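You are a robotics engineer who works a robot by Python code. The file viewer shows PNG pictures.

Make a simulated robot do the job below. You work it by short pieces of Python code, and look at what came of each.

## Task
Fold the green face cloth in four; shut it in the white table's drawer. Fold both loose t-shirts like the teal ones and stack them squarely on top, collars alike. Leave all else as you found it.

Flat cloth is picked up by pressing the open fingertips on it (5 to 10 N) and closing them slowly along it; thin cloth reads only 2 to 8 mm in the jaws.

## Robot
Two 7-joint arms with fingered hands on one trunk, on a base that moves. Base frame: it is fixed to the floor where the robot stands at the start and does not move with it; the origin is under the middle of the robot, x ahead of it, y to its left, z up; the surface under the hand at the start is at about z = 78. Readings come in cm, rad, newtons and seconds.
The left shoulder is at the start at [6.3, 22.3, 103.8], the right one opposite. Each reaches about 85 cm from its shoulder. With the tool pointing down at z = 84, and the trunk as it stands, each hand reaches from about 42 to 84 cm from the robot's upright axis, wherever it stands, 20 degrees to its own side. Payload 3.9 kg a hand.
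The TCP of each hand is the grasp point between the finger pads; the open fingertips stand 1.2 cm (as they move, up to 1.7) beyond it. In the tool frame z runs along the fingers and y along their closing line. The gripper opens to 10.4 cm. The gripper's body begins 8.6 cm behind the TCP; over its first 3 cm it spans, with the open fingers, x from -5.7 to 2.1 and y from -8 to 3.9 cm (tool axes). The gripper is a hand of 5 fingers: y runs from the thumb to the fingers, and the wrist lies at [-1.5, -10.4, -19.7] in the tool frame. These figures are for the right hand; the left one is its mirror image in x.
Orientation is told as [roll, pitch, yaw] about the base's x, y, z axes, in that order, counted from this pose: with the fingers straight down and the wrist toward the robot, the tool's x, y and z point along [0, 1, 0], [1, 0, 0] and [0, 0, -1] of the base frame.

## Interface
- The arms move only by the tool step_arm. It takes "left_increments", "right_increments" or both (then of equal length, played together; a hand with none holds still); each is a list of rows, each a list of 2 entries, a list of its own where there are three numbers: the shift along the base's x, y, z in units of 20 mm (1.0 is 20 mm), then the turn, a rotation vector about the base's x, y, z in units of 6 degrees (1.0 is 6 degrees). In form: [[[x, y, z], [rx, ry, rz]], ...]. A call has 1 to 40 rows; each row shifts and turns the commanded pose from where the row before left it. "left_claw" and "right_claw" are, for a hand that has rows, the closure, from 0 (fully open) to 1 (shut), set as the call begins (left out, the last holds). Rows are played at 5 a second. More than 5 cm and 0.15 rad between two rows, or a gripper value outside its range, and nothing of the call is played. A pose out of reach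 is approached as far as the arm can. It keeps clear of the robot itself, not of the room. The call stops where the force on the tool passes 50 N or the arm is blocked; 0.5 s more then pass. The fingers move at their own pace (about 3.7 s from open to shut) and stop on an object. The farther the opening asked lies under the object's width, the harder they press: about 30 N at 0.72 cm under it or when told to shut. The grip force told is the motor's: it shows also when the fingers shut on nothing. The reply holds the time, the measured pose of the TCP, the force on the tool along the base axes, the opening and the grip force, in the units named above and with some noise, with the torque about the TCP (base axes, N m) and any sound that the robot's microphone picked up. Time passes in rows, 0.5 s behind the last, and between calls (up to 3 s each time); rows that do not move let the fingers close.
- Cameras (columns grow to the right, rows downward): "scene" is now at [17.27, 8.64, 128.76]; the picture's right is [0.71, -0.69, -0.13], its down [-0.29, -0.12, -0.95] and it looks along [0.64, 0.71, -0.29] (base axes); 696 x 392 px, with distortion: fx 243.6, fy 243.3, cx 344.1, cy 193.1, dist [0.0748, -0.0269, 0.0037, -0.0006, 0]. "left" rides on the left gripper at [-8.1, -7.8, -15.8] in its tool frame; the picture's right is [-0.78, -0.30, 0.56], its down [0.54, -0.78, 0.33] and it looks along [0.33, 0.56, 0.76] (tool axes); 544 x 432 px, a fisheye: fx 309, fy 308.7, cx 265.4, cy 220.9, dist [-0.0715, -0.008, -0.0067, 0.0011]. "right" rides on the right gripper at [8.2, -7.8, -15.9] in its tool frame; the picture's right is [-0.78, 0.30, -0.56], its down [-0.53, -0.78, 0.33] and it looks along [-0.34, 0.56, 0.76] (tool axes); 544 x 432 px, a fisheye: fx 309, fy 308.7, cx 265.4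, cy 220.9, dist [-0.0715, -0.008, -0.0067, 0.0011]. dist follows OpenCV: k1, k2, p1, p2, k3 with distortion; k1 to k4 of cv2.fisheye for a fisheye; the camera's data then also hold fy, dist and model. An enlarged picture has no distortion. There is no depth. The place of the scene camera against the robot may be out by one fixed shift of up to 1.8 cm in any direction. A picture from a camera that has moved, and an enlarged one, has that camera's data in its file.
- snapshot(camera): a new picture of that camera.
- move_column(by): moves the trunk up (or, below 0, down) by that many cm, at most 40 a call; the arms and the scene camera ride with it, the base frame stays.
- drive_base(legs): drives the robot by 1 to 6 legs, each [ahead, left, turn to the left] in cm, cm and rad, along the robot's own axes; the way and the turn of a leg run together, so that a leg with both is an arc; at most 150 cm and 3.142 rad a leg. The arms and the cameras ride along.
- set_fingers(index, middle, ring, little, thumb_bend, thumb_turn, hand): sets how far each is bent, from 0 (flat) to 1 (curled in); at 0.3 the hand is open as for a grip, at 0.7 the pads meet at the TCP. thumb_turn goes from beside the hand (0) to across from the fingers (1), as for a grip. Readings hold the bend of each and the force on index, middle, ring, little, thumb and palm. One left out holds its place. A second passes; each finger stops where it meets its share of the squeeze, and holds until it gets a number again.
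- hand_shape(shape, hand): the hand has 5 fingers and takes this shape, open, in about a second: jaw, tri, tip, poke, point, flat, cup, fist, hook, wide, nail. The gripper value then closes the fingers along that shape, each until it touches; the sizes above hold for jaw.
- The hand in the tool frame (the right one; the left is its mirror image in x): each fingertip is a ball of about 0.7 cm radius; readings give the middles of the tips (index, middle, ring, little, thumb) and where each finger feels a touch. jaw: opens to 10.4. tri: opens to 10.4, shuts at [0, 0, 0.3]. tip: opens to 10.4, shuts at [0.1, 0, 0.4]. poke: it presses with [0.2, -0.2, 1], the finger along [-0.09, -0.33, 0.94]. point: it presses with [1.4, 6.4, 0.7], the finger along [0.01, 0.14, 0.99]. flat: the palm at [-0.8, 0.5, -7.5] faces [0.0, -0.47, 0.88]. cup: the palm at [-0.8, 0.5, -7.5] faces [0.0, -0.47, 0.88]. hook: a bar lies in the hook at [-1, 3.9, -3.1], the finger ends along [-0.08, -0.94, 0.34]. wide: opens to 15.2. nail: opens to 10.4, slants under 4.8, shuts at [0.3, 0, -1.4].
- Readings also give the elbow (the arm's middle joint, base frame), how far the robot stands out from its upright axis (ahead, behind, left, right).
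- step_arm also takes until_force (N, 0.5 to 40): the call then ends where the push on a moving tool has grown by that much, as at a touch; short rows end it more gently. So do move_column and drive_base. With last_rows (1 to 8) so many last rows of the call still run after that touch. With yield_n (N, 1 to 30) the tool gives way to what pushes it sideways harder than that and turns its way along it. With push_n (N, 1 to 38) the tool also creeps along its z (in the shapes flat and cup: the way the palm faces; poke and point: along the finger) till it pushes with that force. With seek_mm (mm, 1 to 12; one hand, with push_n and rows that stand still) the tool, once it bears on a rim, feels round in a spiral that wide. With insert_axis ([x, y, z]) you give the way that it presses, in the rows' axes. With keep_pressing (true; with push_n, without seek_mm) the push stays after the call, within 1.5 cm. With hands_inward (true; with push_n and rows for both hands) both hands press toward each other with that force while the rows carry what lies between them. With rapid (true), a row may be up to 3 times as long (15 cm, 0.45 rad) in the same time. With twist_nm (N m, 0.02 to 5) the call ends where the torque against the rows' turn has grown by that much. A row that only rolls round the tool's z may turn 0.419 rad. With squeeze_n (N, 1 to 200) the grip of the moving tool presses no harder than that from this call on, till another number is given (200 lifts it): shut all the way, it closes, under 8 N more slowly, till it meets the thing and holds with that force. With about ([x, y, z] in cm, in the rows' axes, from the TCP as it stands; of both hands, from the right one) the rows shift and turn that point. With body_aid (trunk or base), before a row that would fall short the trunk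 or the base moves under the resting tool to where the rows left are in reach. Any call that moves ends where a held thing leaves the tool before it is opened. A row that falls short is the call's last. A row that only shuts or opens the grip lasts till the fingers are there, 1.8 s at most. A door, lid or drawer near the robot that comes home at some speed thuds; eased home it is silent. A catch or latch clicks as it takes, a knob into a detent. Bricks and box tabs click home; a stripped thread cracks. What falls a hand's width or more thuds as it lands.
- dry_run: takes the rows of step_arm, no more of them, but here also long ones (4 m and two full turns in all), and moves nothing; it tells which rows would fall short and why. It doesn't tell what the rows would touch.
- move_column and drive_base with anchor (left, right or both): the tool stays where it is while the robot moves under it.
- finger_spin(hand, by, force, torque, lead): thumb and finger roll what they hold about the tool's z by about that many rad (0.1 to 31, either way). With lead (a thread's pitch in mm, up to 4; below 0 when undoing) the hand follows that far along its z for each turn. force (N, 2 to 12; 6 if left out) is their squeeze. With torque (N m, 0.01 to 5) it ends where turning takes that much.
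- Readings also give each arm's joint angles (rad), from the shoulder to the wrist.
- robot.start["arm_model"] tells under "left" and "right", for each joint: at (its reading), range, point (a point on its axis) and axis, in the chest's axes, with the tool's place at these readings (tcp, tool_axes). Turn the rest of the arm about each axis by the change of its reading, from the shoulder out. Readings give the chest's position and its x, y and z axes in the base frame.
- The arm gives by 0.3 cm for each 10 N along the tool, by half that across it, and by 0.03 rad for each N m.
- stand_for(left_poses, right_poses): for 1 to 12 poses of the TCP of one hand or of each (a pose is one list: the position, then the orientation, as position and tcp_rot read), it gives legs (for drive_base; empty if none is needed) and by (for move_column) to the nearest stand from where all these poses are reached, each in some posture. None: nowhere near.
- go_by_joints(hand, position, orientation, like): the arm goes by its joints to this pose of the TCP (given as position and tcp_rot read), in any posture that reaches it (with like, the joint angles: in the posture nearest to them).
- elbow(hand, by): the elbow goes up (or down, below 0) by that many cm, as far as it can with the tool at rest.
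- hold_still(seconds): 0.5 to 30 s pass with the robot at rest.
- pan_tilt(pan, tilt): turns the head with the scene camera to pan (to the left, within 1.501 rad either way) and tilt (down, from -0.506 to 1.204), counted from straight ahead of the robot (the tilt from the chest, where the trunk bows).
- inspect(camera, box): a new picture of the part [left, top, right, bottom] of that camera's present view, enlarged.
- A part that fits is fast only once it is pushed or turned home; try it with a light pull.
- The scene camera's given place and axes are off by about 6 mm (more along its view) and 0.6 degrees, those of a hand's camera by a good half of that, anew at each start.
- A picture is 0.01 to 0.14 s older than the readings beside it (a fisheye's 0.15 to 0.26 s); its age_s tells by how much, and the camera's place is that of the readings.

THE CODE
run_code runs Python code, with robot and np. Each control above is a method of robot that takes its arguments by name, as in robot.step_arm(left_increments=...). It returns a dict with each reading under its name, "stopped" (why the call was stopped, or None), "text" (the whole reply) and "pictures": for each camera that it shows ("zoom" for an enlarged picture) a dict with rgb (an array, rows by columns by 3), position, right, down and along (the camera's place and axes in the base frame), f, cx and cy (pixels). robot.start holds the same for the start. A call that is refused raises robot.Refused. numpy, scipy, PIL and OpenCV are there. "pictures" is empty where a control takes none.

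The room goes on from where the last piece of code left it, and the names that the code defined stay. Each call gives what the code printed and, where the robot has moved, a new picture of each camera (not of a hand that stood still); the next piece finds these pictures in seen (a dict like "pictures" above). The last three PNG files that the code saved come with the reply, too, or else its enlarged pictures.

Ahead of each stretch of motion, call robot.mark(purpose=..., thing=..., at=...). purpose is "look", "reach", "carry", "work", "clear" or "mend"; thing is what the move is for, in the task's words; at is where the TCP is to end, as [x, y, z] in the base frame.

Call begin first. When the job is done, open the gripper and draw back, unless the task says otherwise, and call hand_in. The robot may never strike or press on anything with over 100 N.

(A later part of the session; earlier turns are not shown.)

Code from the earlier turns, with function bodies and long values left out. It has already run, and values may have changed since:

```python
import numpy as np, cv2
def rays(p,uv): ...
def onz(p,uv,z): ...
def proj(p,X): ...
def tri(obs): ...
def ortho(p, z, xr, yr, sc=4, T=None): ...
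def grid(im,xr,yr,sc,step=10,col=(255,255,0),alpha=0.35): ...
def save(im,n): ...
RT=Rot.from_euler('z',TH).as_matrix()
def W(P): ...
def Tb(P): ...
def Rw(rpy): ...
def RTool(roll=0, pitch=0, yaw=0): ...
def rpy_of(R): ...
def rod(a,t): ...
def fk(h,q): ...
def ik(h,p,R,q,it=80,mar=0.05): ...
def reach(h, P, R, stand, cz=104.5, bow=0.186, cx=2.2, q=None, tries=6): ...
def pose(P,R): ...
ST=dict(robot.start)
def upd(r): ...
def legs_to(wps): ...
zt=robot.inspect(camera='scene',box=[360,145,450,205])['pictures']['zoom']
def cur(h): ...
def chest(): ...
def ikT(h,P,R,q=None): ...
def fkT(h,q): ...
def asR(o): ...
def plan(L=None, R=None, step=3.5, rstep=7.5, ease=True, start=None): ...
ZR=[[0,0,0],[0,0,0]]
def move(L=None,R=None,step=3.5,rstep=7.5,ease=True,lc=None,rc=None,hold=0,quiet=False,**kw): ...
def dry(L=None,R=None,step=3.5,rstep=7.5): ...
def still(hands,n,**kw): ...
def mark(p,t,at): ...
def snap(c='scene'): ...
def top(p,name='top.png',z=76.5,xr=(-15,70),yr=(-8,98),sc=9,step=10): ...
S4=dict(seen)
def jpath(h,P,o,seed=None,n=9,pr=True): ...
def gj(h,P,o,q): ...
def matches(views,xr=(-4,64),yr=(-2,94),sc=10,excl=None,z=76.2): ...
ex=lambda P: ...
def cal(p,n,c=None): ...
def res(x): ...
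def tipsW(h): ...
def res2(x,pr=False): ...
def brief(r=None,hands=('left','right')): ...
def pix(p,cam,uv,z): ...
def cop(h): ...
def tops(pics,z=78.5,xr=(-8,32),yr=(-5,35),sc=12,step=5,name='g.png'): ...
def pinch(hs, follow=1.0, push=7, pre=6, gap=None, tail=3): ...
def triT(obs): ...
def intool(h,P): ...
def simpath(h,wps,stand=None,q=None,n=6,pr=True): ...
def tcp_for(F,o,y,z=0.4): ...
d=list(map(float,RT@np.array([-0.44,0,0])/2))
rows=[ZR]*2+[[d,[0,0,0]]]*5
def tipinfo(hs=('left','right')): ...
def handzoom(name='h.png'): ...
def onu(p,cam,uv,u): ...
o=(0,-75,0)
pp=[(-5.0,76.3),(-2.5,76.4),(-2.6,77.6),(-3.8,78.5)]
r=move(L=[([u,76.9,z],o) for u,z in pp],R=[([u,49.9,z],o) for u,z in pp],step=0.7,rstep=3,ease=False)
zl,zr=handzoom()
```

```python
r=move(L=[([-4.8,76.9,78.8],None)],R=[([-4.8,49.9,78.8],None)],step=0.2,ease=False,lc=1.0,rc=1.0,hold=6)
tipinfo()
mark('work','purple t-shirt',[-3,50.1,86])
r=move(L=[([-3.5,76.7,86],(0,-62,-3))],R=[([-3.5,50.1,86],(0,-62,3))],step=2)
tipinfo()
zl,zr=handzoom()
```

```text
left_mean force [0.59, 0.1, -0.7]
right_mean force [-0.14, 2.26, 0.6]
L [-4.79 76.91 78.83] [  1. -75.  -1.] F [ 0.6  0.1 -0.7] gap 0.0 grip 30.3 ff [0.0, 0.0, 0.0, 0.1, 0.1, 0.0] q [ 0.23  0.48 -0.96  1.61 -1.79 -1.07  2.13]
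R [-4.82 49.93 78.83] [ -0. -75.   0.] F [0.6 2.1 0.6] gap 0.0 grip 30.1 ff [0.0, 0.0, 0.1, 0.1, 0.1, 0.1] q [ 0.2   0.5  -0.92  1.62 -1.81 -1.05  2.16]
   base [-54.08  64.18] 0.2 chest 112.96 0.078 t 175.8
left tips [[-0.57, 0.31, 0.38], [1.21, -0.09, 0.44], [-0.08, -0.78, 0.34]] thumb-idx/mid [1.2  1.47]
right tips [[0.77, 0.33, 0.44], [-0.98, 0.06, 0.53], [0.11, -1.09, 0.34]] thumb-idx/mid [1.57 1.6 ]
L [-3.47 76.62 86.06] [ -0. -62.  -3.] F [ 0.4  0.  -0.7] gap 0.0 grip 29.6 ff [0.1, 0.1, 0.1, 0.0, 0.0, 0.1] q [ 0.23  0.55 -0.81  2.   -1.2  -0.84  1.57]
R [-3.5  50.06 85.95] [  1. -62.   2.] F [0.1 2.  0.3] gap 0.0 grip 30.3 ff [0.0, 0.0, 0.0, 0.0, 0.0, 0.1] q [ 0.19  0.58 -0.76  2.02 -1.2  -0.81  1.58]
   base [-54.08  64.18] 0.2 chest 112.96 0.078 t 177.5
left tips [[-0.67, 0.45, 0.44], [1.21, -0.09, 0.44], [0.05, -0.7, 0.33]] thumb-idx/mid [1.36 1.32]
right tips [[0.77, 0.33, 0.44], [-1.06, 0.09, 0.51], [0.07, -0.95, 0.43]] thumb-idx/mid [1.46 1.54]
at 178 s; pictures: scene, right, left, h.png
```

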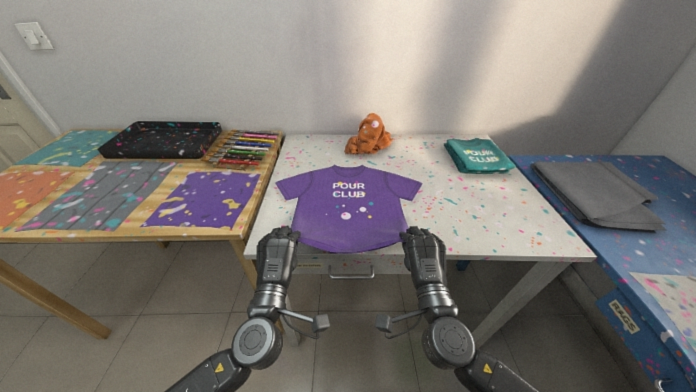

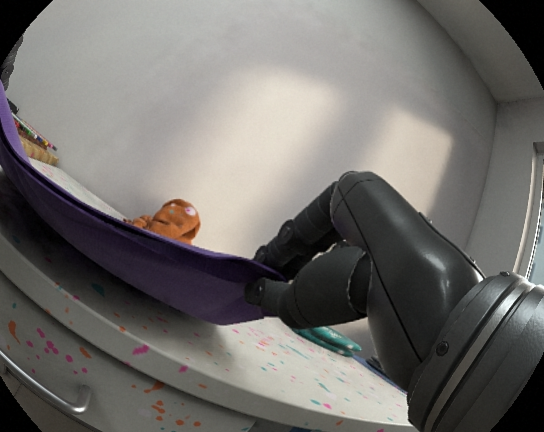

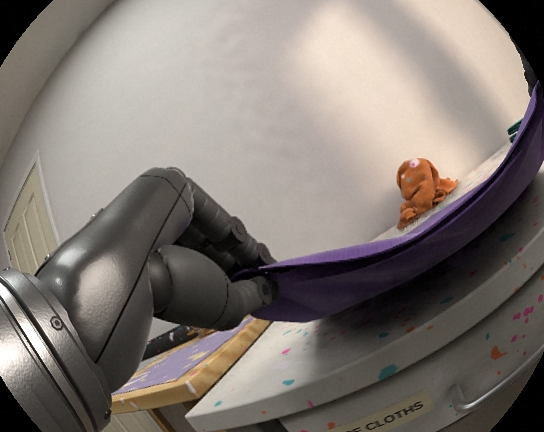

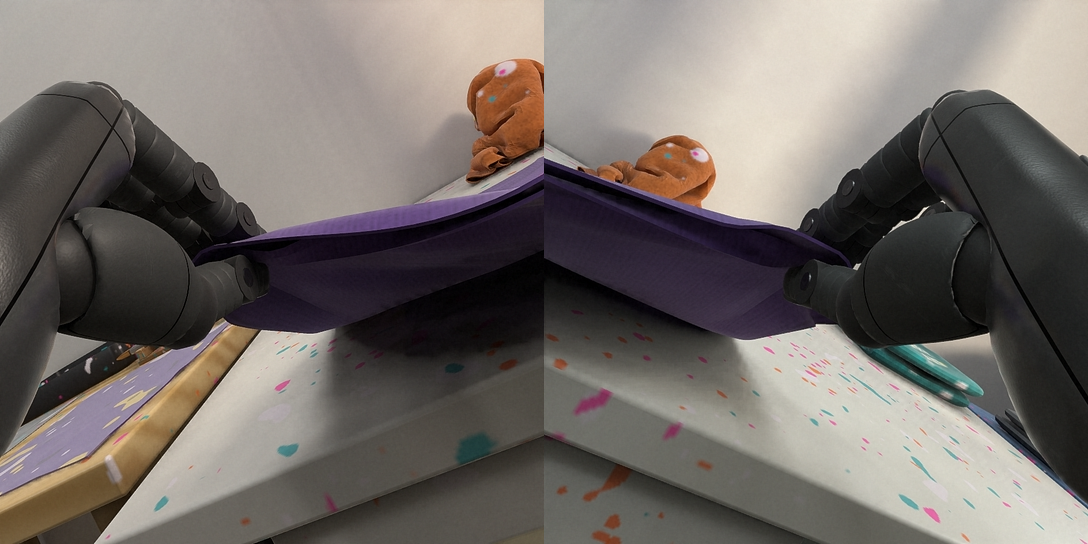

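```python
o1=(0,-55,-5);o2=(0,-55,5)
Lw=[([1,76.6,100],o1),([2,76.1,115],o1),([0,76.1,125.5],o1)]; Rw_=[([1,49.4,100],o2),([2,48.7,115],o2),([0,48.7,125.5],o2)]
d=dry(L=Lw,R=Rw_,step=2.8)
mark('work','purple t-shirt',[0,48.7,125.5])
if 'every row' in d['text']: r=move(L=Lw,R=Rw_,step=2.8)
zs=robot.inspect(camera='scene',box=[160,0,540,330])['pictures']['zoom']
```

```text
16 rows: every row is in reach
left fingertips at the last pose, as now bent (base frame): [[78.2, 101.2, 125.5], [77.6, 103.0, 125.2], [77.1, 104.5, 125.5], [76.1, 105.9, 126.4], [77.3, 101.7, 124.8]]
right fingertips at the last pose, as now bent (base frame): [[83.5, 75.8, 125.5], [83.9, 74.1, 125.2], [83.9, 72.4, 125.4], [83.6, 70.6, 126.3], [83.0, 75.0, 124.5]]
L [  0.02  76.22 125.5 ] [  0. -55.  -5.] F [ 0.4 -0.1 -1. ] gap 0.0 grip 30.4 ff [0.0, 0.1, 0.0, 0.0, 0.0, 0.0] q [ 1.35  0.44 -0.6   2.15  0.21 -1.56  0.72]
R [  0.04  48.71 125.45] [ -0. -55.   5.] F [-0.   1.8 -0.1] gap 0.0 grip 29.9 ff [0.0, 0.1, 0.0, 0.0, 0.1, 0.0] q [ 1.34  0.57 -0.57  2.17  0.31 -1.5   0.75]
   base [-54.08  64.18] 0.2 chest 112.97 0.08 t 182.3
at 183 s; pictures: scene, right, left, 237_zoom.png
```

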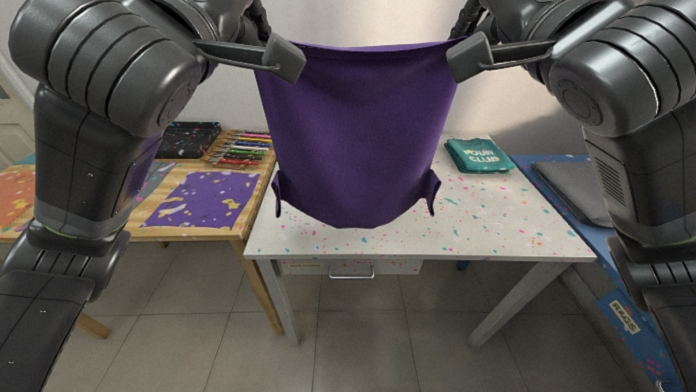

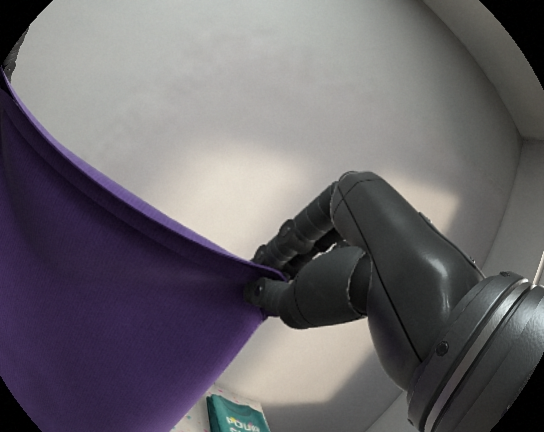

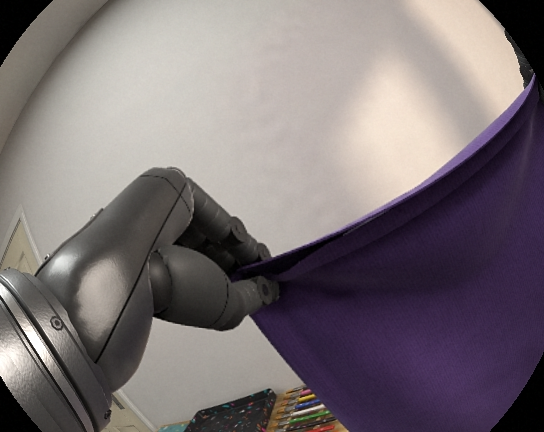

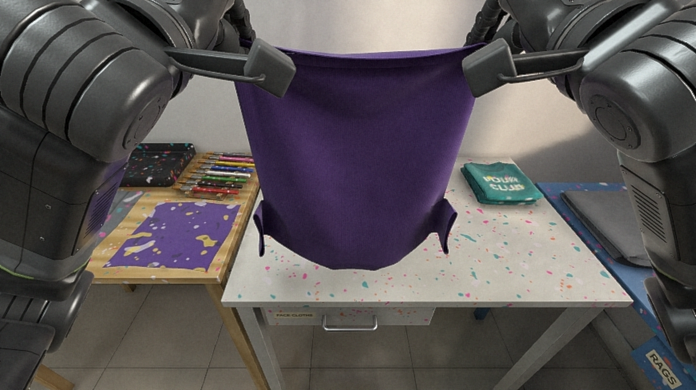

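```python
za=robot.inspect(camera='scene',box=[255,150,345,240])['pictures']['zoom']
zb=robot.inspect(camera='scene',box=[370,150,460,240])['pictures']['zoom']
save(np.hstack([za['rgb'],zb['rgb']]),'h.png')
s=cal(seen['scene'],'scene')
for P in ([0,62.5,81.5],[3,62.5,81.5],[2,46.5,101],[6,47,101],[10,44,99],[-3,44,99],[12,44,92],[-8,44,92],[2,37,93]): print(P,proj(s,W(P)))
```

```text
[0, 62.5, 81.5] [[352.63 236.44]]
[3, 62.5, 81.5] [[352.3  227.55]]
[2, 46.5, 101] [[429.05 172.22]]
[6, 47, 101] [[422.17 161.57]]
[10, 44, 99] [[428.89 158.92]]
[-3, 44, 99] [[445.72 194.82]]
[12, 44, 92] [[420.84 176.47]]
[-8, 44, 92] [[444.2 236. ]]
[2, 37, 93] [[462.29 199.32]]
at 183 s; pictures: h.png
```

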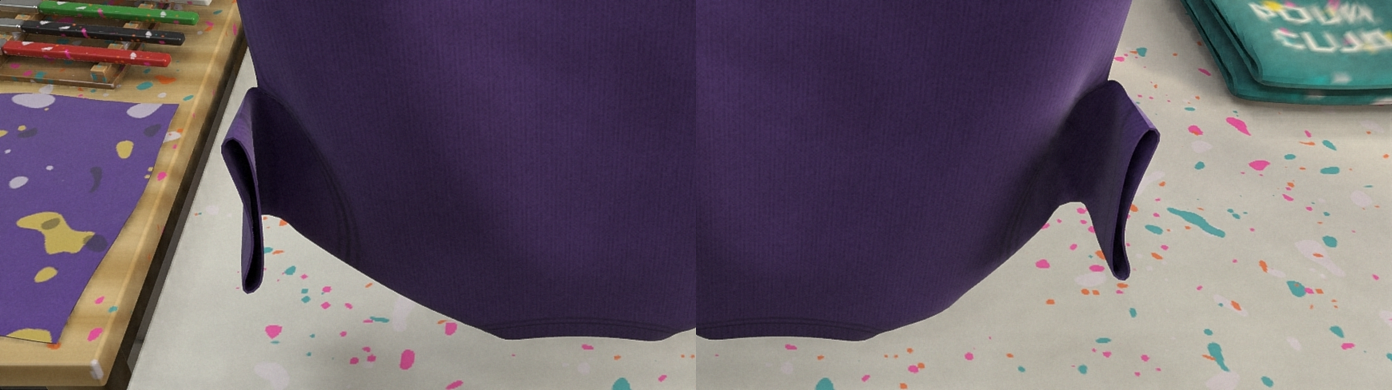

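```python
def both(pp,vl,vr,yaw=5):
    return dict(L=[([u,vl,z],(0,p,-yaw)) for u,z,p in pp],R=[([u,vr,z],(0,p,yaw)) for u,z,p in pp])
w=both([(-5,123.5,-52),(-5.5,120,-50),(1.5,116,-46),(22.5,97,-30)],76.1,48.7)
d=dry(**w,step=2.4)
mark('work','purple t-shirt',[22.5,48.7,97])
if 'every row' in d['text']:
    r=move(**w,step=2.4)
zs=robot.inspect(camera='scene',box=[220,80,480,300])['pictures']['zoom']
```

```text
20 rows: every row is in reach
left fingertips at the last pose, as now bent (base frame): [[100.1, 105.8, 96.8], [99.4, 107.6, 96.6], [99.1, 109.1, 97.0], [98.5, 110.6, 98.1], [99.0, 106.3, 96.4]]
right fingertips at the last pose, as now bent (base frame): [[105.4, 80.4, 96.8], [105.7, 78.8, 96.6], [105.9, 77.0, 97.0], [106.0, 75.4, 98.2], [104.6, 79.6, 96.3]]
L [22.47 76.02 96.93] [ -0. -30.  -5.] F [-0.  -0.2 -0.4] gap 0.0 grip 30.2 ff [0.0, 0.0, 0.1, 0.0, 0.1, 0.0] q [ 1.19  0.26 -0.76  1.15  0.28 -0.89  0.59]
R [22.41 48.75 97.03] [ -0. -30.   5.] F [-0.   1.3 -0.1] gap 0.0 grip 30.1 ff [0.1, 0.0, 0.0, 0.1, 0.0, 0.0] q [ 1.2   0.35 -0.79  1.19  0.35 -0.86  0.57]
   base [-54.08  64.18] 0.2 chest 112.96 0.081 t 187.9
at 188 s; pictures: scene, right, left, 243_zoom.png
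```

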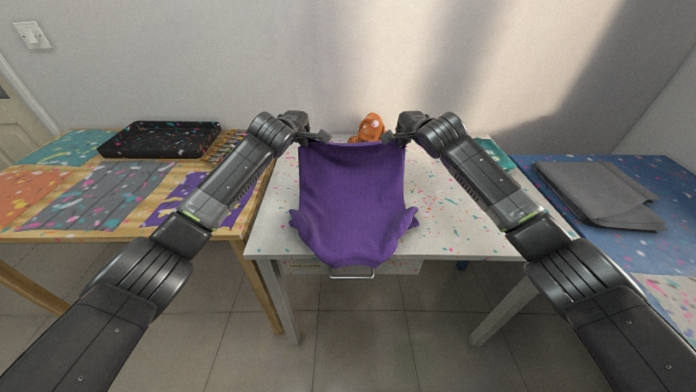

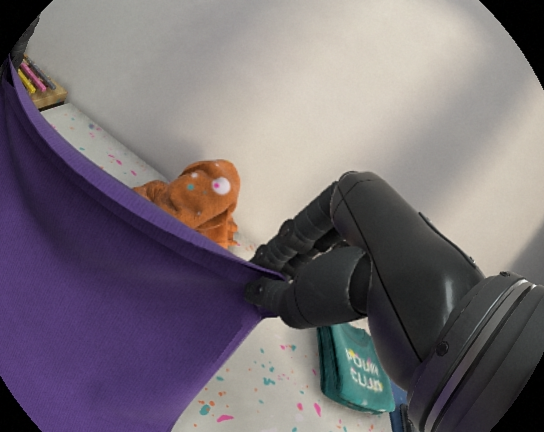

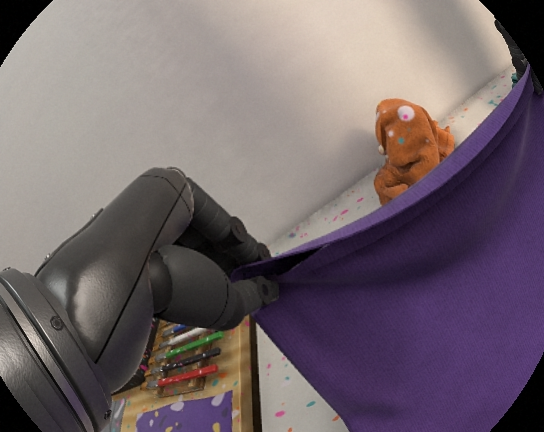

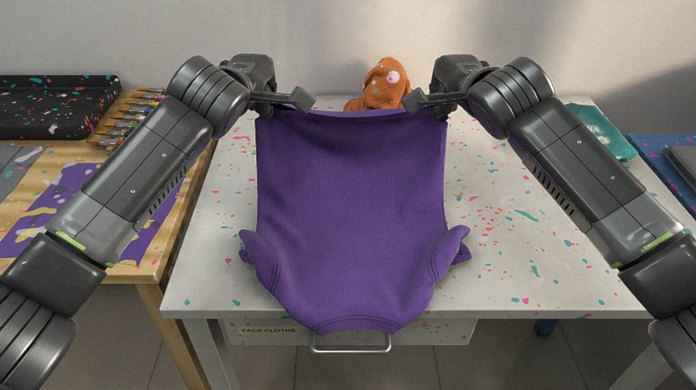

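```python
za=robot.inspect(camera='scene',box=[275,195,365,275])['pictures']['zoom']
zb=robot.inspect(camera='scene',box=[345,195,435,275])['pictures']['zoom']
save(np.hstack([za['rgb'],zb['rgb']]),'h.png')
tops([('scene',zs)],z=78.8,xr=(-12,30),yr=(35,92),sc=14,step=5)
```

```text
at 188 s; pictures: h.png, g.png
```

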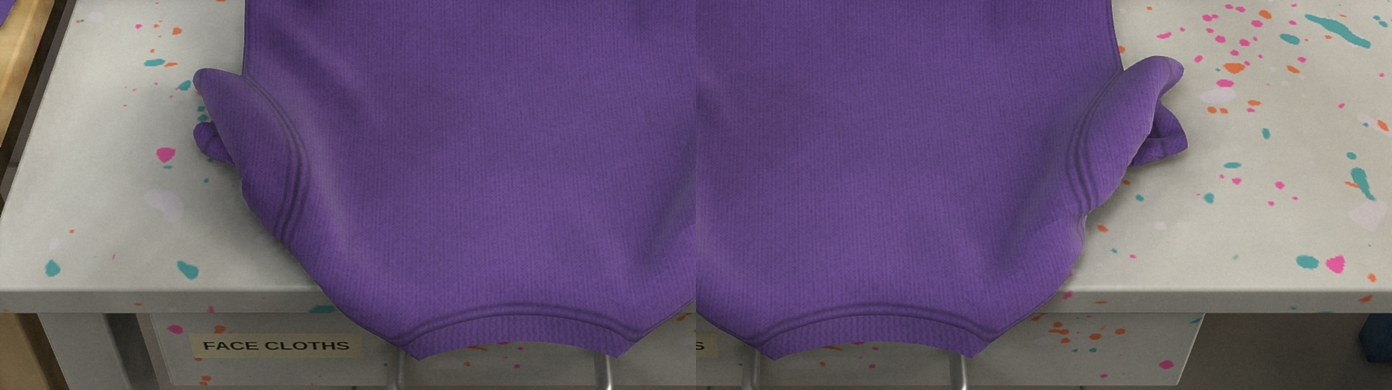

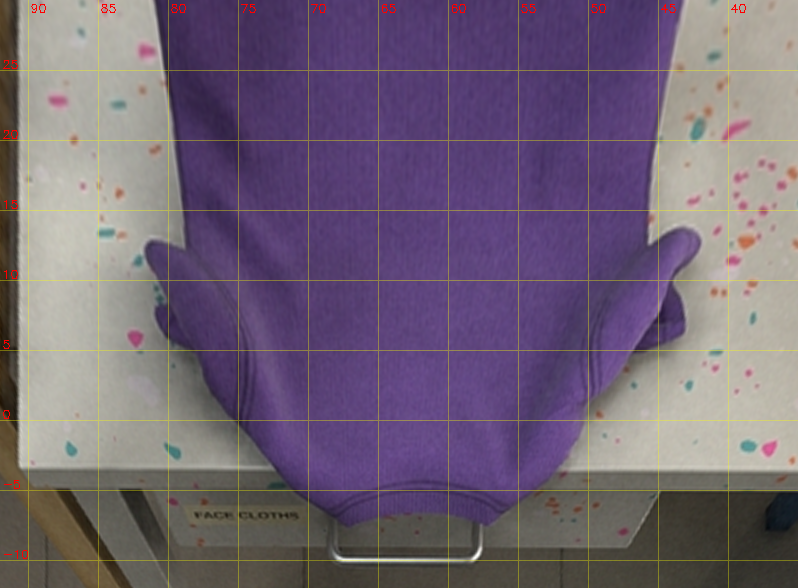

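```python
w=both([(4,112,-42),(-7,116,-48),(-10,110,-50),(-9.5,99,-45)],76.1,48.7)
d=dry(**w,step=3.0)
mark('mend','purple t-shirt',[-9.5,48.7,99])
if 'every row' in d['text']:
    r=move(**w,step=3.0)
zs=robot.inspect(camera='scene',box=[230,170,470,360])['pictures']['zoom']
```

```text
19 rows: left hand would fall short: row 14, 15, 16, 17 (row 14: joint 4 at its end (1 is at the shoulder); short by 2.7 cm and 0.017 rad; the last pose is in reach with the trunk moved by 5.0 cm; with body_aid the robot looks for a place from which the rows are in reach)
right hand would fall short: row 14, 15, 16, 17 (row 14: joint 4 at its end (1 is at the shoulder); short by 3.3 cm and 0.017 rad; the last pose is in reach with the trunk moved by 5.0 cm; with body_aid the robot looks for a place from which the rows are in reach)
left fingertips at the last pose, as now bent (base frame): [[68.9, 99.2, 99.0], [68.2, 101.0, 98.7], [67.8, 102.5, 99.1], [66.9, 103.9, 100.0], [67.9, 99.7, 98.4]]
right fingertips at the last pose, as now bent (base frame): [[74.2, 73.7, 98.9], [74.6, 72.1, 98.7], [74.7, 70.3, 98.9], [74.6, 68.6, 100.0], [73.6, 72.9, 98.1]]
at 188 s; pictures: scene, 248_zoom.png
```

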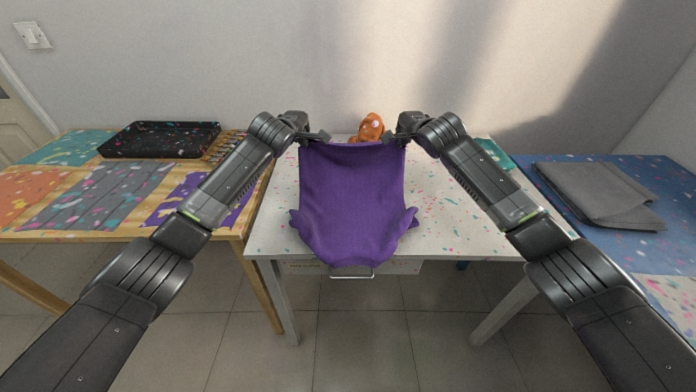

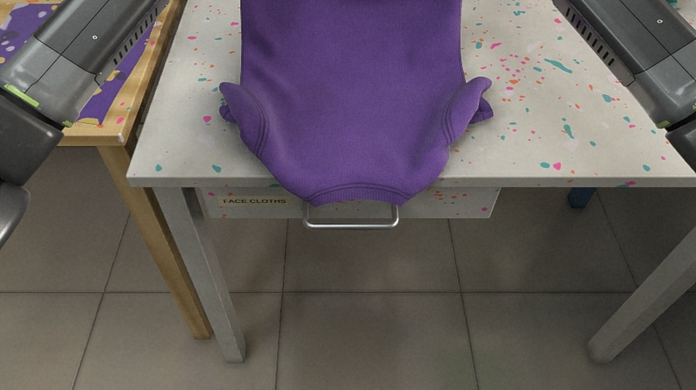

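```python
w=both([(4,112,-35),(-5,115,-35),(-8,109,-35),(-8,99,-35)],76.1,48.7)
d=dry(**w,step=3.0)
mark('mend','purple t-shirt',[-8,48.7,99])
if 'every row' in d['text']:
    r=move(**w,step=3.0)
zs=robot.inspect(camera='scene',box=[230,170,470,360])['pictures']['zoom']
```

```text
18 rows: every row is in reach
left fingertips at the last pose, as now bent (base frame): [[70.4, 99.5, 98.9], [69.7, 101.3, 98.7], [69.3, 102.8, 99.1], [68.6, 104.2, 100.1], [69.3, 100.0, 98.4]]
right fingertips at the last pose, as now bent (base frame): [[75.7, 74.0, 98.8], [76.0, 72.4, 98.6], [76.1, 70.6, 98.9], [76.2, 69.0, 100.1], [74.9, 73.2, 98.2]]
L [-7.97 76.11 99.12] [ -0. -35.  -5.] F [ 0.2 -0.1 -0.8] gap 0.0 grip 30.3 ff [0.0, 0.0, 0.1, 0.0, 0.0, 0.0] q [ 0.81  0.64 -0.83  2.48  0.02 -1.6   0.98]
R [-7.99 48.69 98.99] [  0. -35.   5.] F [ 0.1  1.3 -0.1] gap 0.0 grip 29.3 ff [0.0, 0.1, 0.1, 0.1, 0.0, 0.0] q [ 0.77  0.79 -0.76  2.51  0.1  -1.5   1.01]
   base [-54.08  64.18] 0.2 chest 112.93 0.079 t 193.2
at 193 s; pictures: scene, right, left, 252_zoom.png
```

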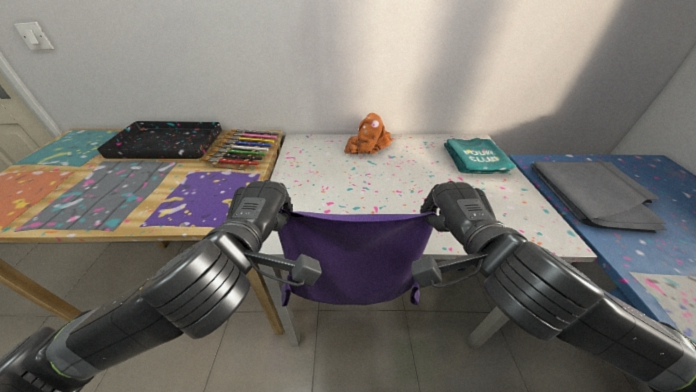

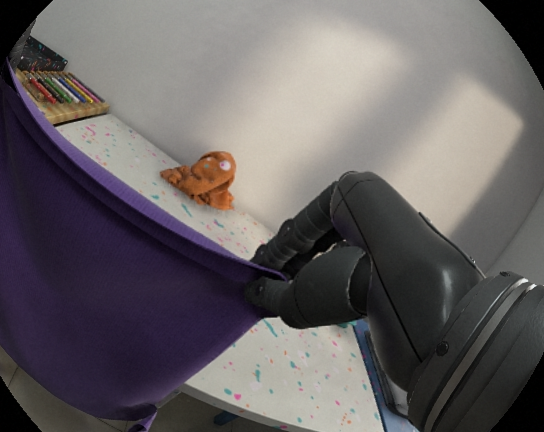

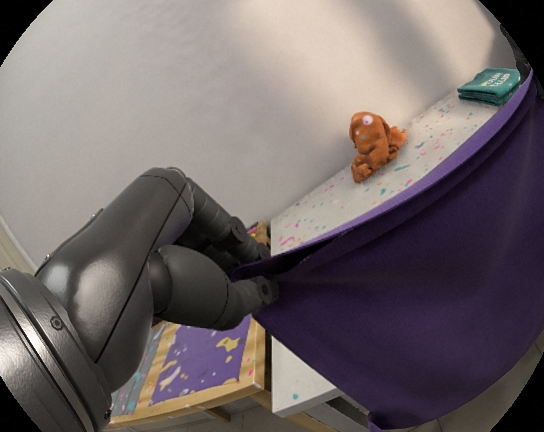

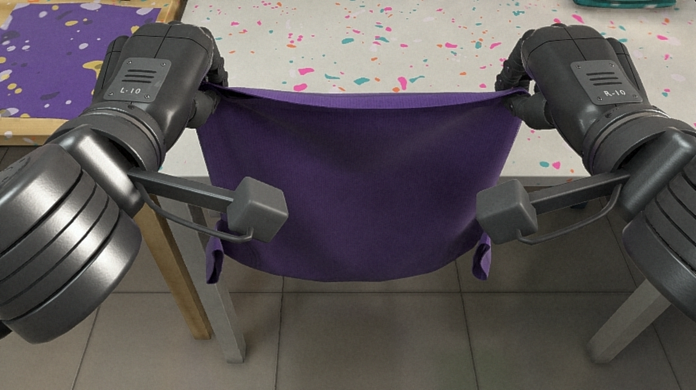

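```python
w=both([(2,92,-32),(12,87,-28),(23,85,-25)],76.3,48.5)
d=dry(**w,step=2.2)
mark('work','purple t-shirt',[23,48.5,85])
if 'every row' in d['text']:
    r=move(**w,step=2.2)
zs=robot.inspect(camera='scene',box=[230,150,470,320])['pictures']['zoom']
```

```text
17 rows: every row is in reach
left fingertips at the last pose, as now bent (base frame): [[100.5, 106.2, 84.7], [99.8, 107.9, 84.5], [99.5, 109.5, 85.0], [99.0, 110.9, 86.1], [99.4, 106.7, 84.4]]
right fingertips at the last pose, as now bent (base frame): [[106.1, 80.4, 84.8], [106.3, 78.6, 84.6], [106.5, 76.9, 85.0], [106.7, 75.3, 86.2], [105.1, 79.4, 84.3]]
L [23.02 76.32 84.93] [  0. -25.  -5.] F [-0.3 -0.3 -0.7] gap 0.0 grip 29.6 ff [0.0, 0.0, 0.1, 0.0, 0.0, 0.0] q [ 1.14  0.23 -0.92  0.92  0.26 -0.67  0.69]
R [23.13 48.49 84.99] [  0. -25.   5.] F [-0.4  1.4 -0.3] gap 0.0 grip 30.1 ff [0.1, 0.1, 0.0, 0.0, 0.0, 0.1] q [ 1.13  0.31 -0.92  0.95  0.35 -0.65  0.63]
   base [-54.08  64.18] 0.2 chest 112.96 0.081 t 198.1
at 198 s; pictures: scene, right, left, 256_zoom.png
```

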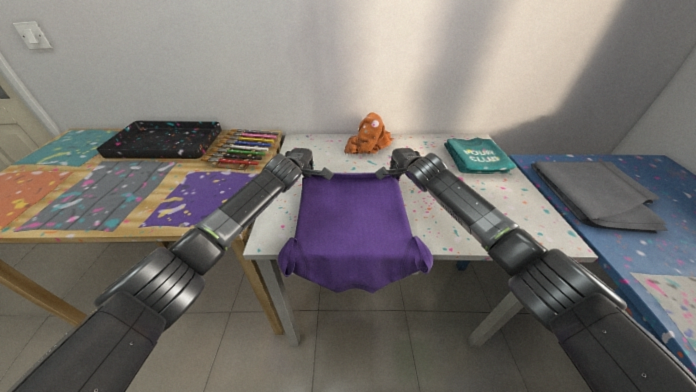

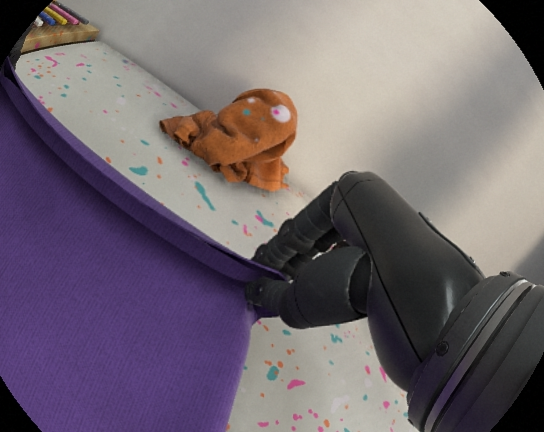

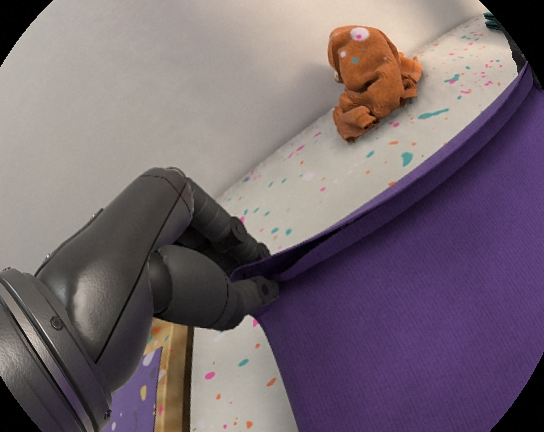

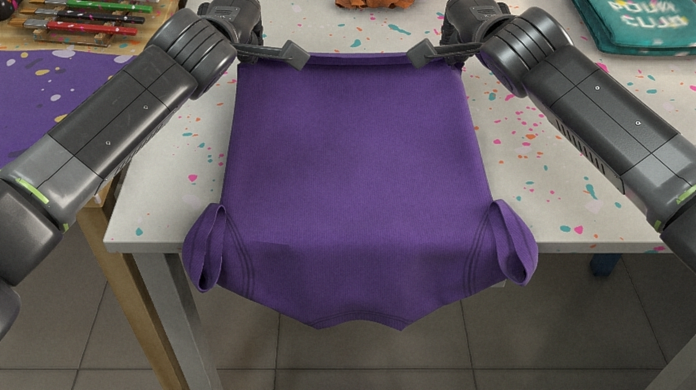

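```python
mark('work','purple t-shirt',[37,48.5,81])
r=upd(robot.drive_base(legs=legs_to([(-30,62.5,0)]),anchor='both')); brief(r); print(r['stands out'])
w=both([(31,83,-12),(37,80.8,5)],76.3,48.5)
d=dry(**w,step=1.8,rstep=5)
if 'every row' in d['text'] and not r['stopped']:
    r=move(**w,step=1.8,rstep=5)
r=upd(robot.pan_tilt(pan=0.0,tilt=0.85))
zs=robot.inspect(camera='scene',box=[170,90,520,340])['pictures']['zoom']
```

```text
L [22.9  76.27 84.99] [  0. -25.  -5.] F [-0.2  0.  -0.5] gap 0.0 grip 30.4 ff [0.0, 0.0, 0.0, 0.1, 0.0, 0.0] q [ 0.68  0.68 -0.89  2.08  0.02 -1.21  1.01]
R [22.99 48.45 84.99] [  0. -25.   5.] F [-0.1  1.3 -0.2] gap 0.0 grip 30.3 ff [0.1, 0.0, 0.0, 0.0, 0.0, 0.0] q [ 0.68  0.67 -0.89  2.07  0.03 -1.2   1.  ]
   base [-30.36  62.44] 0.1 chest 112.91 0.079 t 203.6
[56.0, 40.0, 49.0, 49.0]
10 rows: every row is in reach
left fingertips at the last pose, as now bent (base frame): [[114.1, 109.1, 80.2], [113.4, 110.8, 80.4], [113.3, 112.4, 80.8], [113.4, 113.9, 81.9], [113.0, 109.5, 80.5]]
right fingertips at the last pose, as now bent (base frame): [[119.6, 83.2, 80.2], [119.8, 81.5, 80.2], [120.1, 79.8, 80.8], [121.0, 78.4, 81.9], [118.6, 82.3, 80.4]]
L [37.02 76.25 80.76] [ 0.  5. -5.] F [-0.4 -0.2 -0.3] gap 0.0 grip 29.8 ff [0.1, 0.0, 0.1, 0.0, 0.0, 0.0] q [ 1.14  0.29 -0.9   1.05  0.64 -1.22  0.47]
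R [37.03 48.49 80.77] [0. 5. 5.] F [-0.1  0.4 -0.3] gap 0.0 grip 29.8 ff [0.0, 0.0, 0.0, 0.0, 0.0, 0.1] q [ 1.15  0.29 -0.91  1.04  0.65 -1.21  0.48]
   base [-30.37  62.44] 0.1 chest 112.97 0.081 t 206.1
at 207 s; pictures: scene, right, left, 262_zoom.png
```

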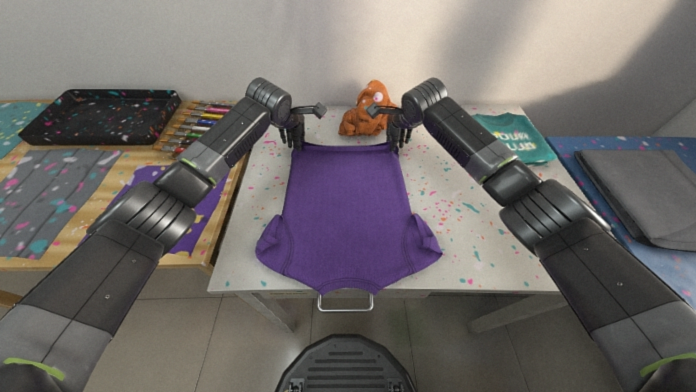

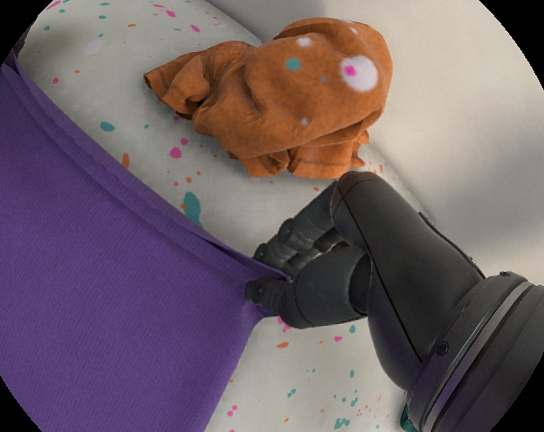

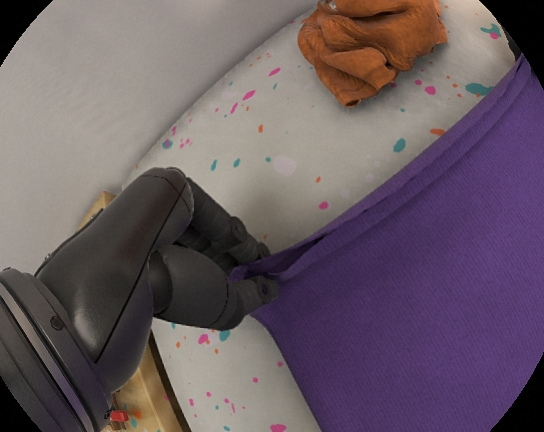

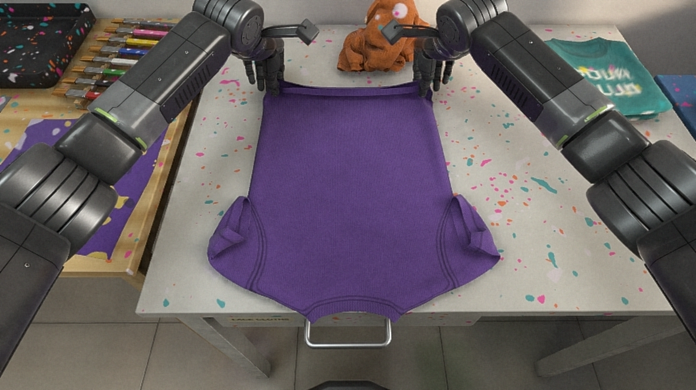

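```python
mark('clear','purple t-shirt',[33,42,90])
r=move(**both([(37.9,80.5,5)],76.3,48.5),step=0.25,ease=False,lc=0.8,rc=0.8,quiet=True)
def go_on(**kw):
    # a release may end a call early ("held thing left the tool"); finish the way
    r=move(**kw)
    if r['stopped'] and 'left the tool' in r['stopped']:
        for k in ('L','R'):
            if kw.get(k): 
                h='left' if k=='L' else 'right'; 
        P={k:cur('left' if k=='L' else 'right')[0] for k in('L','R') if kw.get(k)}
        k0=next(iter(P)); n=len(kw[k0]); pts=plan.pts['left' if k0=='L' else 'right'][0]
        i=int(np.argmin(np.linalg.norm(pts-P[k0],axis=1)))
        idx=[int(np.argmin(np.linalg.norm(pts-np.array(a),axis=1))) for a,o in kw[k0]]
        j=next((m for m in range(n) if idx[m]>i),n-1)
        kw2=dict(kw)
        for k in P: kw2[k]=kw[k][j:]
        return go_on(**kw2)
    return r
r=go_on(L=[([41.3,76.6,80.2],(0,5,-5)),([41,77,84.5],(0,0,-8)),([28,84,93],(0,-5,-40))],R=[([41.3,48.2,80.2],(0,5,5)),([41,47.5,84.5],(0,0,8)),([33,40,91],(0,-5,50))],step=2.4)
zs=robot.inspect(camera='scene',box=[210,110,490,310])['pictures']['zoom']
tops([('scene',zs)],z=78.6,xr=(-10,50),yr=(33,92),sc=14,step=5)
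```

```text
L [27.94 84.   92.98] [  0.  -5. -40.] F [ 0.1  0.1 -0.2] gap 2.18 grip 0.0 ff [0.0, 0.1, 0.1, 0.0, 0.0, 0.0] q [ 1.06  0.75 -0.68  1.59  1.22 -1.27 -0.14]
R [32.99 40.04 90.98] [-0. -5. 50.] F [-0.   0.4 -0.6] gap 2.23 grip 0.0 ff [0.0, 0.0, 0.0, 0.1, 0.1, 0.0] q [ 1.15  0.61 -0.69  1.21  1.33 -1.28 -0.56]
   base [-30.37  62.44] 0.1 chest 112.92 0.081 t 211.5
at 212 s; pictures: scene, right, left, g.png
```

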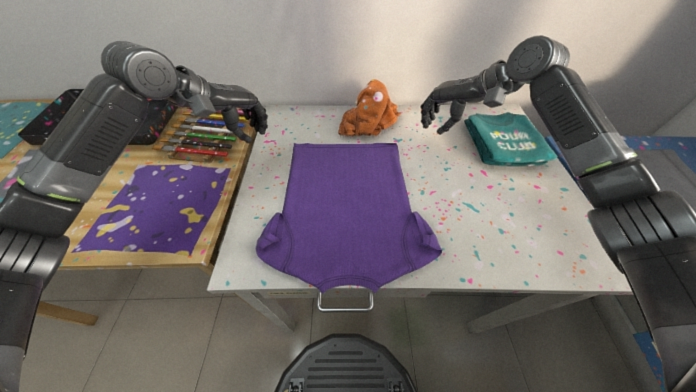

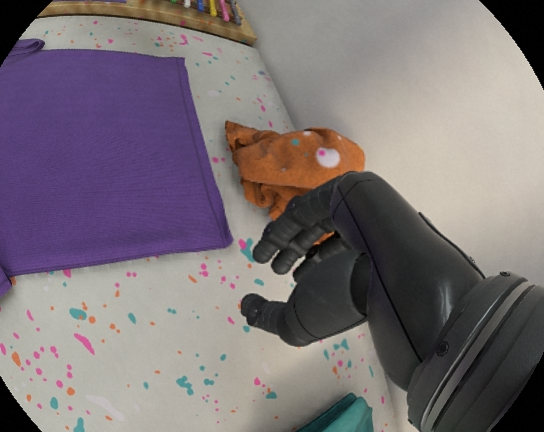

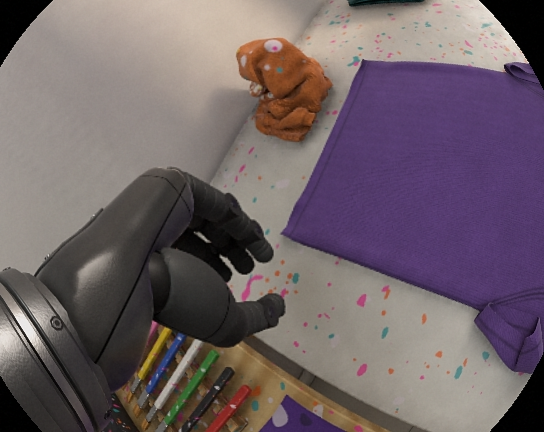

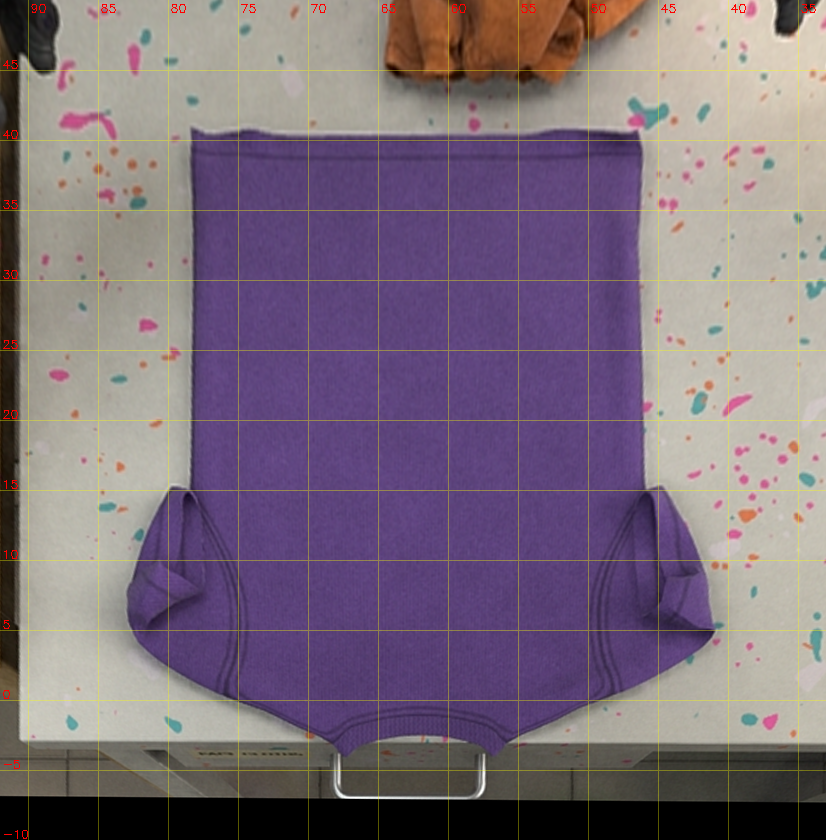

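```python
zt2=robot.inspect(camera='scene',box=[455,100,565,175])['pictures']['zoom']
save(zt['rgb'],'t1.png')
p=S4['left']
im=cv2.resize(p['rgb'][35:145,155:285],None,fx=5,fy=5,interpolation=cv2.INTER_CUBIC); save(im,'t3.png'); save(zt2['rgb'],'t2.png')
```

```text
at 212 s; pictures: t1.png, t3.png, t2.png
```

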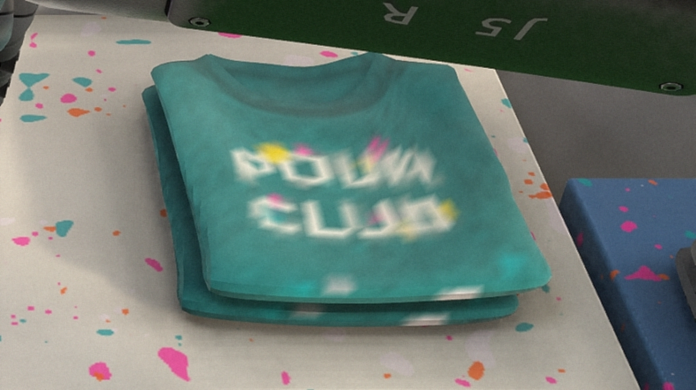

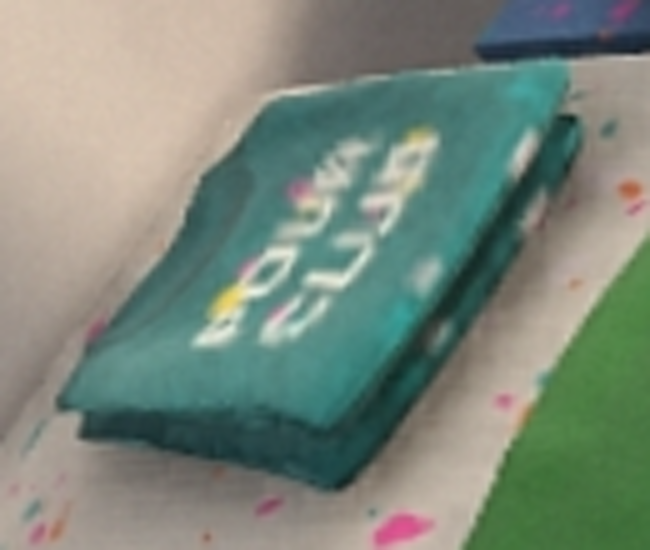

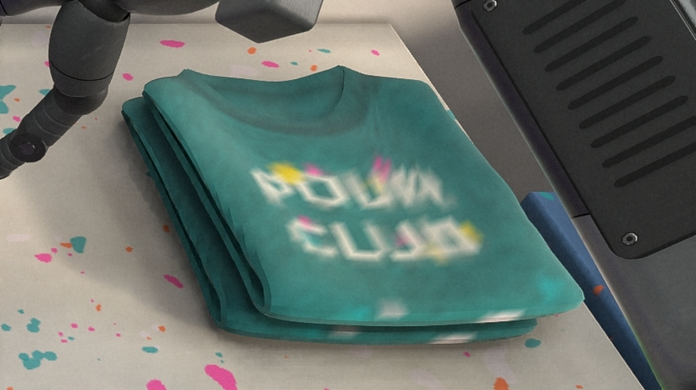

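```python
f=lambda x,y:(155+(x+0.5)/5-0.5,35+(y+0.5)/5-0.5)
for nm,a,b,c in [('near left',(209,290),(270,314),f(335,425)),('near right',(550,278),(583,298),f(566,64)),('far left',(153,70),(145,86),f(58,402)),('far right',(453,64),(426,82),f(270,100)),('collar l',(209,54),(185,69),f(92,345)),('collar r',(376,52),(341,66),f(202,178)),('low near left',(181,308),(222,328),f(338,488))]:
    print(nm,triT([('scene',zt,a),('scene',zt2,b),('left',S4['left'],c)]))
print('O',triT([('scene',zt,(274,152)),('scene',zt2,(287,172)),('left',S4['left'],f(228,300))]))
```

```text
near left (array([30.4 , 21.51, 81.1 ]), array([1.2, 3.3, 1.1]))
near right (array([31.24,  4.5 , 81.19]), array([1.4, 1. , 0.4]))
far left (array([49.41, 22.48, 81.53]), array([1. , 3.8, 1.2]))
far right (array([49.57,  5.14, 81.66]), array([2.3, 3.6, 0.4]))
collar l (array([52.35, 18.78, 80.58]), array([1.6, 1.7, 0.2]))
collar r (array([52.17,  9.07, 80.9 ]), array([3.3, 1.9, 0.9]))
low near left (array([31.61, 22.65, 78.8 ]), array([0.9, 3.3, 0.7]))
O (array([41.36, 16.75, 81.46]), array([0.8, 2.3, 0.4]))
at 212 s; pictures: none, as the robot has not moved
```

```python
mark('reach','purple t-shirt',[37.5,47.7,80.5])
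r=upd(robot.drive_base(legs=legs_to([(-26,62.4,0)]))); brief(r)
Lw=[([16,60,91],(0,0,-70)),([6.8,43.5,85],(0,5,-90)),([6.6,42.8,81.6],(0,5,-90))]
Rw_=[([37,44,88],(0,-3,70)),([37.5,47.4,83],(0,-3,85)),([37.5,47.6,80.3],(0,-3,85))]
d=dry(L=Lw,R=Rw_)
```

```text
L [32.2  83.94 93.07] [  0.  -5. -40.] F [-0.2 -0.2 -0.4] gap 2.18 grip 0.0 ff [0.0, 0.0, 0.0, 0.0, 0.0, 0.0] q [ 1.06  0.75 -0.68  1.59  1.22 -1.27 -0.14]
R [37.23 39.97 91.1 ] [-0. -5. 50.] F [ 0.3  0.5 -0.2] gap 2.23 grip 0.0 ff [0.0, 0.0, 0.0, 0.1, 0.1, 0.0] q [ 1.15  0.61 -0.69  1.22  1.33 -1.28 -0.55]
   base [-25.9   62.25] -0.1 chest 112.92 0.08 t 213.2
16 rows: every row is in reach
left fingertips at the last pose, as now bent (base frame): [[90.8, 68.8, 81.0], [92.4, 69.0, 81.0], [94.1, 69.4, 81.4], [95.5, 69.4, 82.6], [90.6, 72.4, 81.4]]
right fingertips at the last pose, as now bent (base frame): [[119.3, 83.3, 79.9], [121.0, 83.6, 79.9], [122.7, 83.8, 80.2], [124.2, 84.1, 81.5], [120.4, 79.8, 79.8]]
at 213 s; pictures: scene, right, left
```

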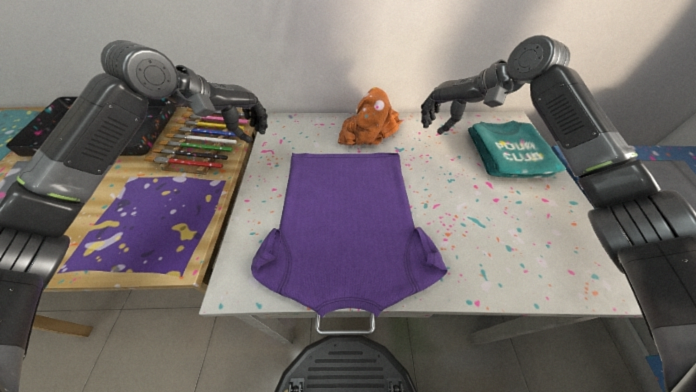

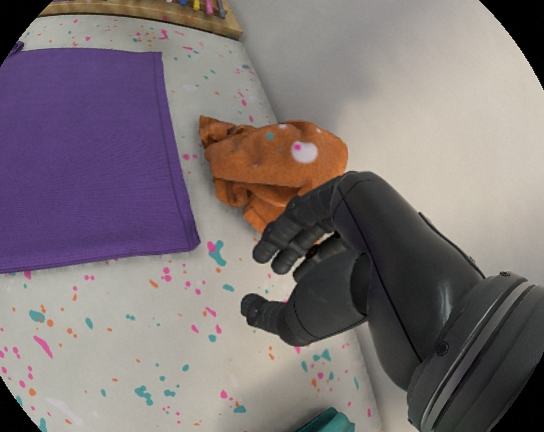

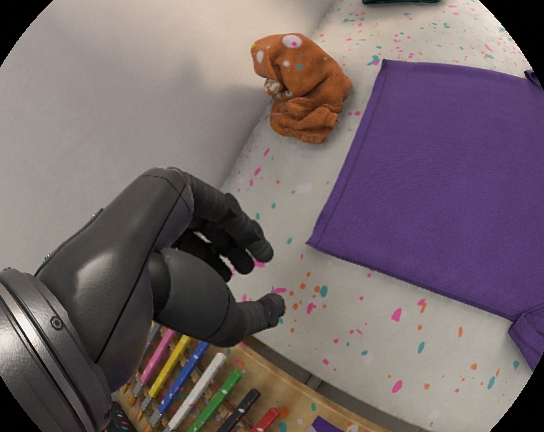

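```python
r=move(L=Lw,R=Rw_,lc=0.58,rc=0.65)
print(Tb(tipsW('left'))[[0,1,2,4]],Tb(tipsW('right'))[[0,1,2,4]])
zl,zr=handzoom()
```

```text
L [ 6.76 42.87 81.53] [  0.   5. -90.] F [-0.1  0.  -0.2] gap 4.35 grip 0.0 ff [0.1, 0.1, 0.0, 0.0, 0.1, 0.1] q [ 1.18 -0.03 -1.43  1.63  1.09 -1.18  0.02]
R [37.56 47.53 80.22] [ 0. -3. 85.] F [-0.   0.4 -0.3] gap 3.59 grip 0.1 ff [0.1, 0.0, 0.0, 0.0, 0.1, 0.0] q [ 1.26  0.23 -0.76  0.5   1.47 -1.42 -1.43]
   base [-25.9   62.25] -0.1 chest 112.95 0.081 t 217.6
[[ 6.18 39.99 80.91]
 [ 7.88 40.07 80.9 ]
 [ 9.58 39.96 81.25]
 [ 6.78 45.87 81.53]] [[37.18 50.06 80.04]
 [38.88 49.97 79.98]
 [40.54 49.87 80.29]
 [37.35 44.98 79.78]]
at 218 s; pictures: scene, right, left, h.png
```

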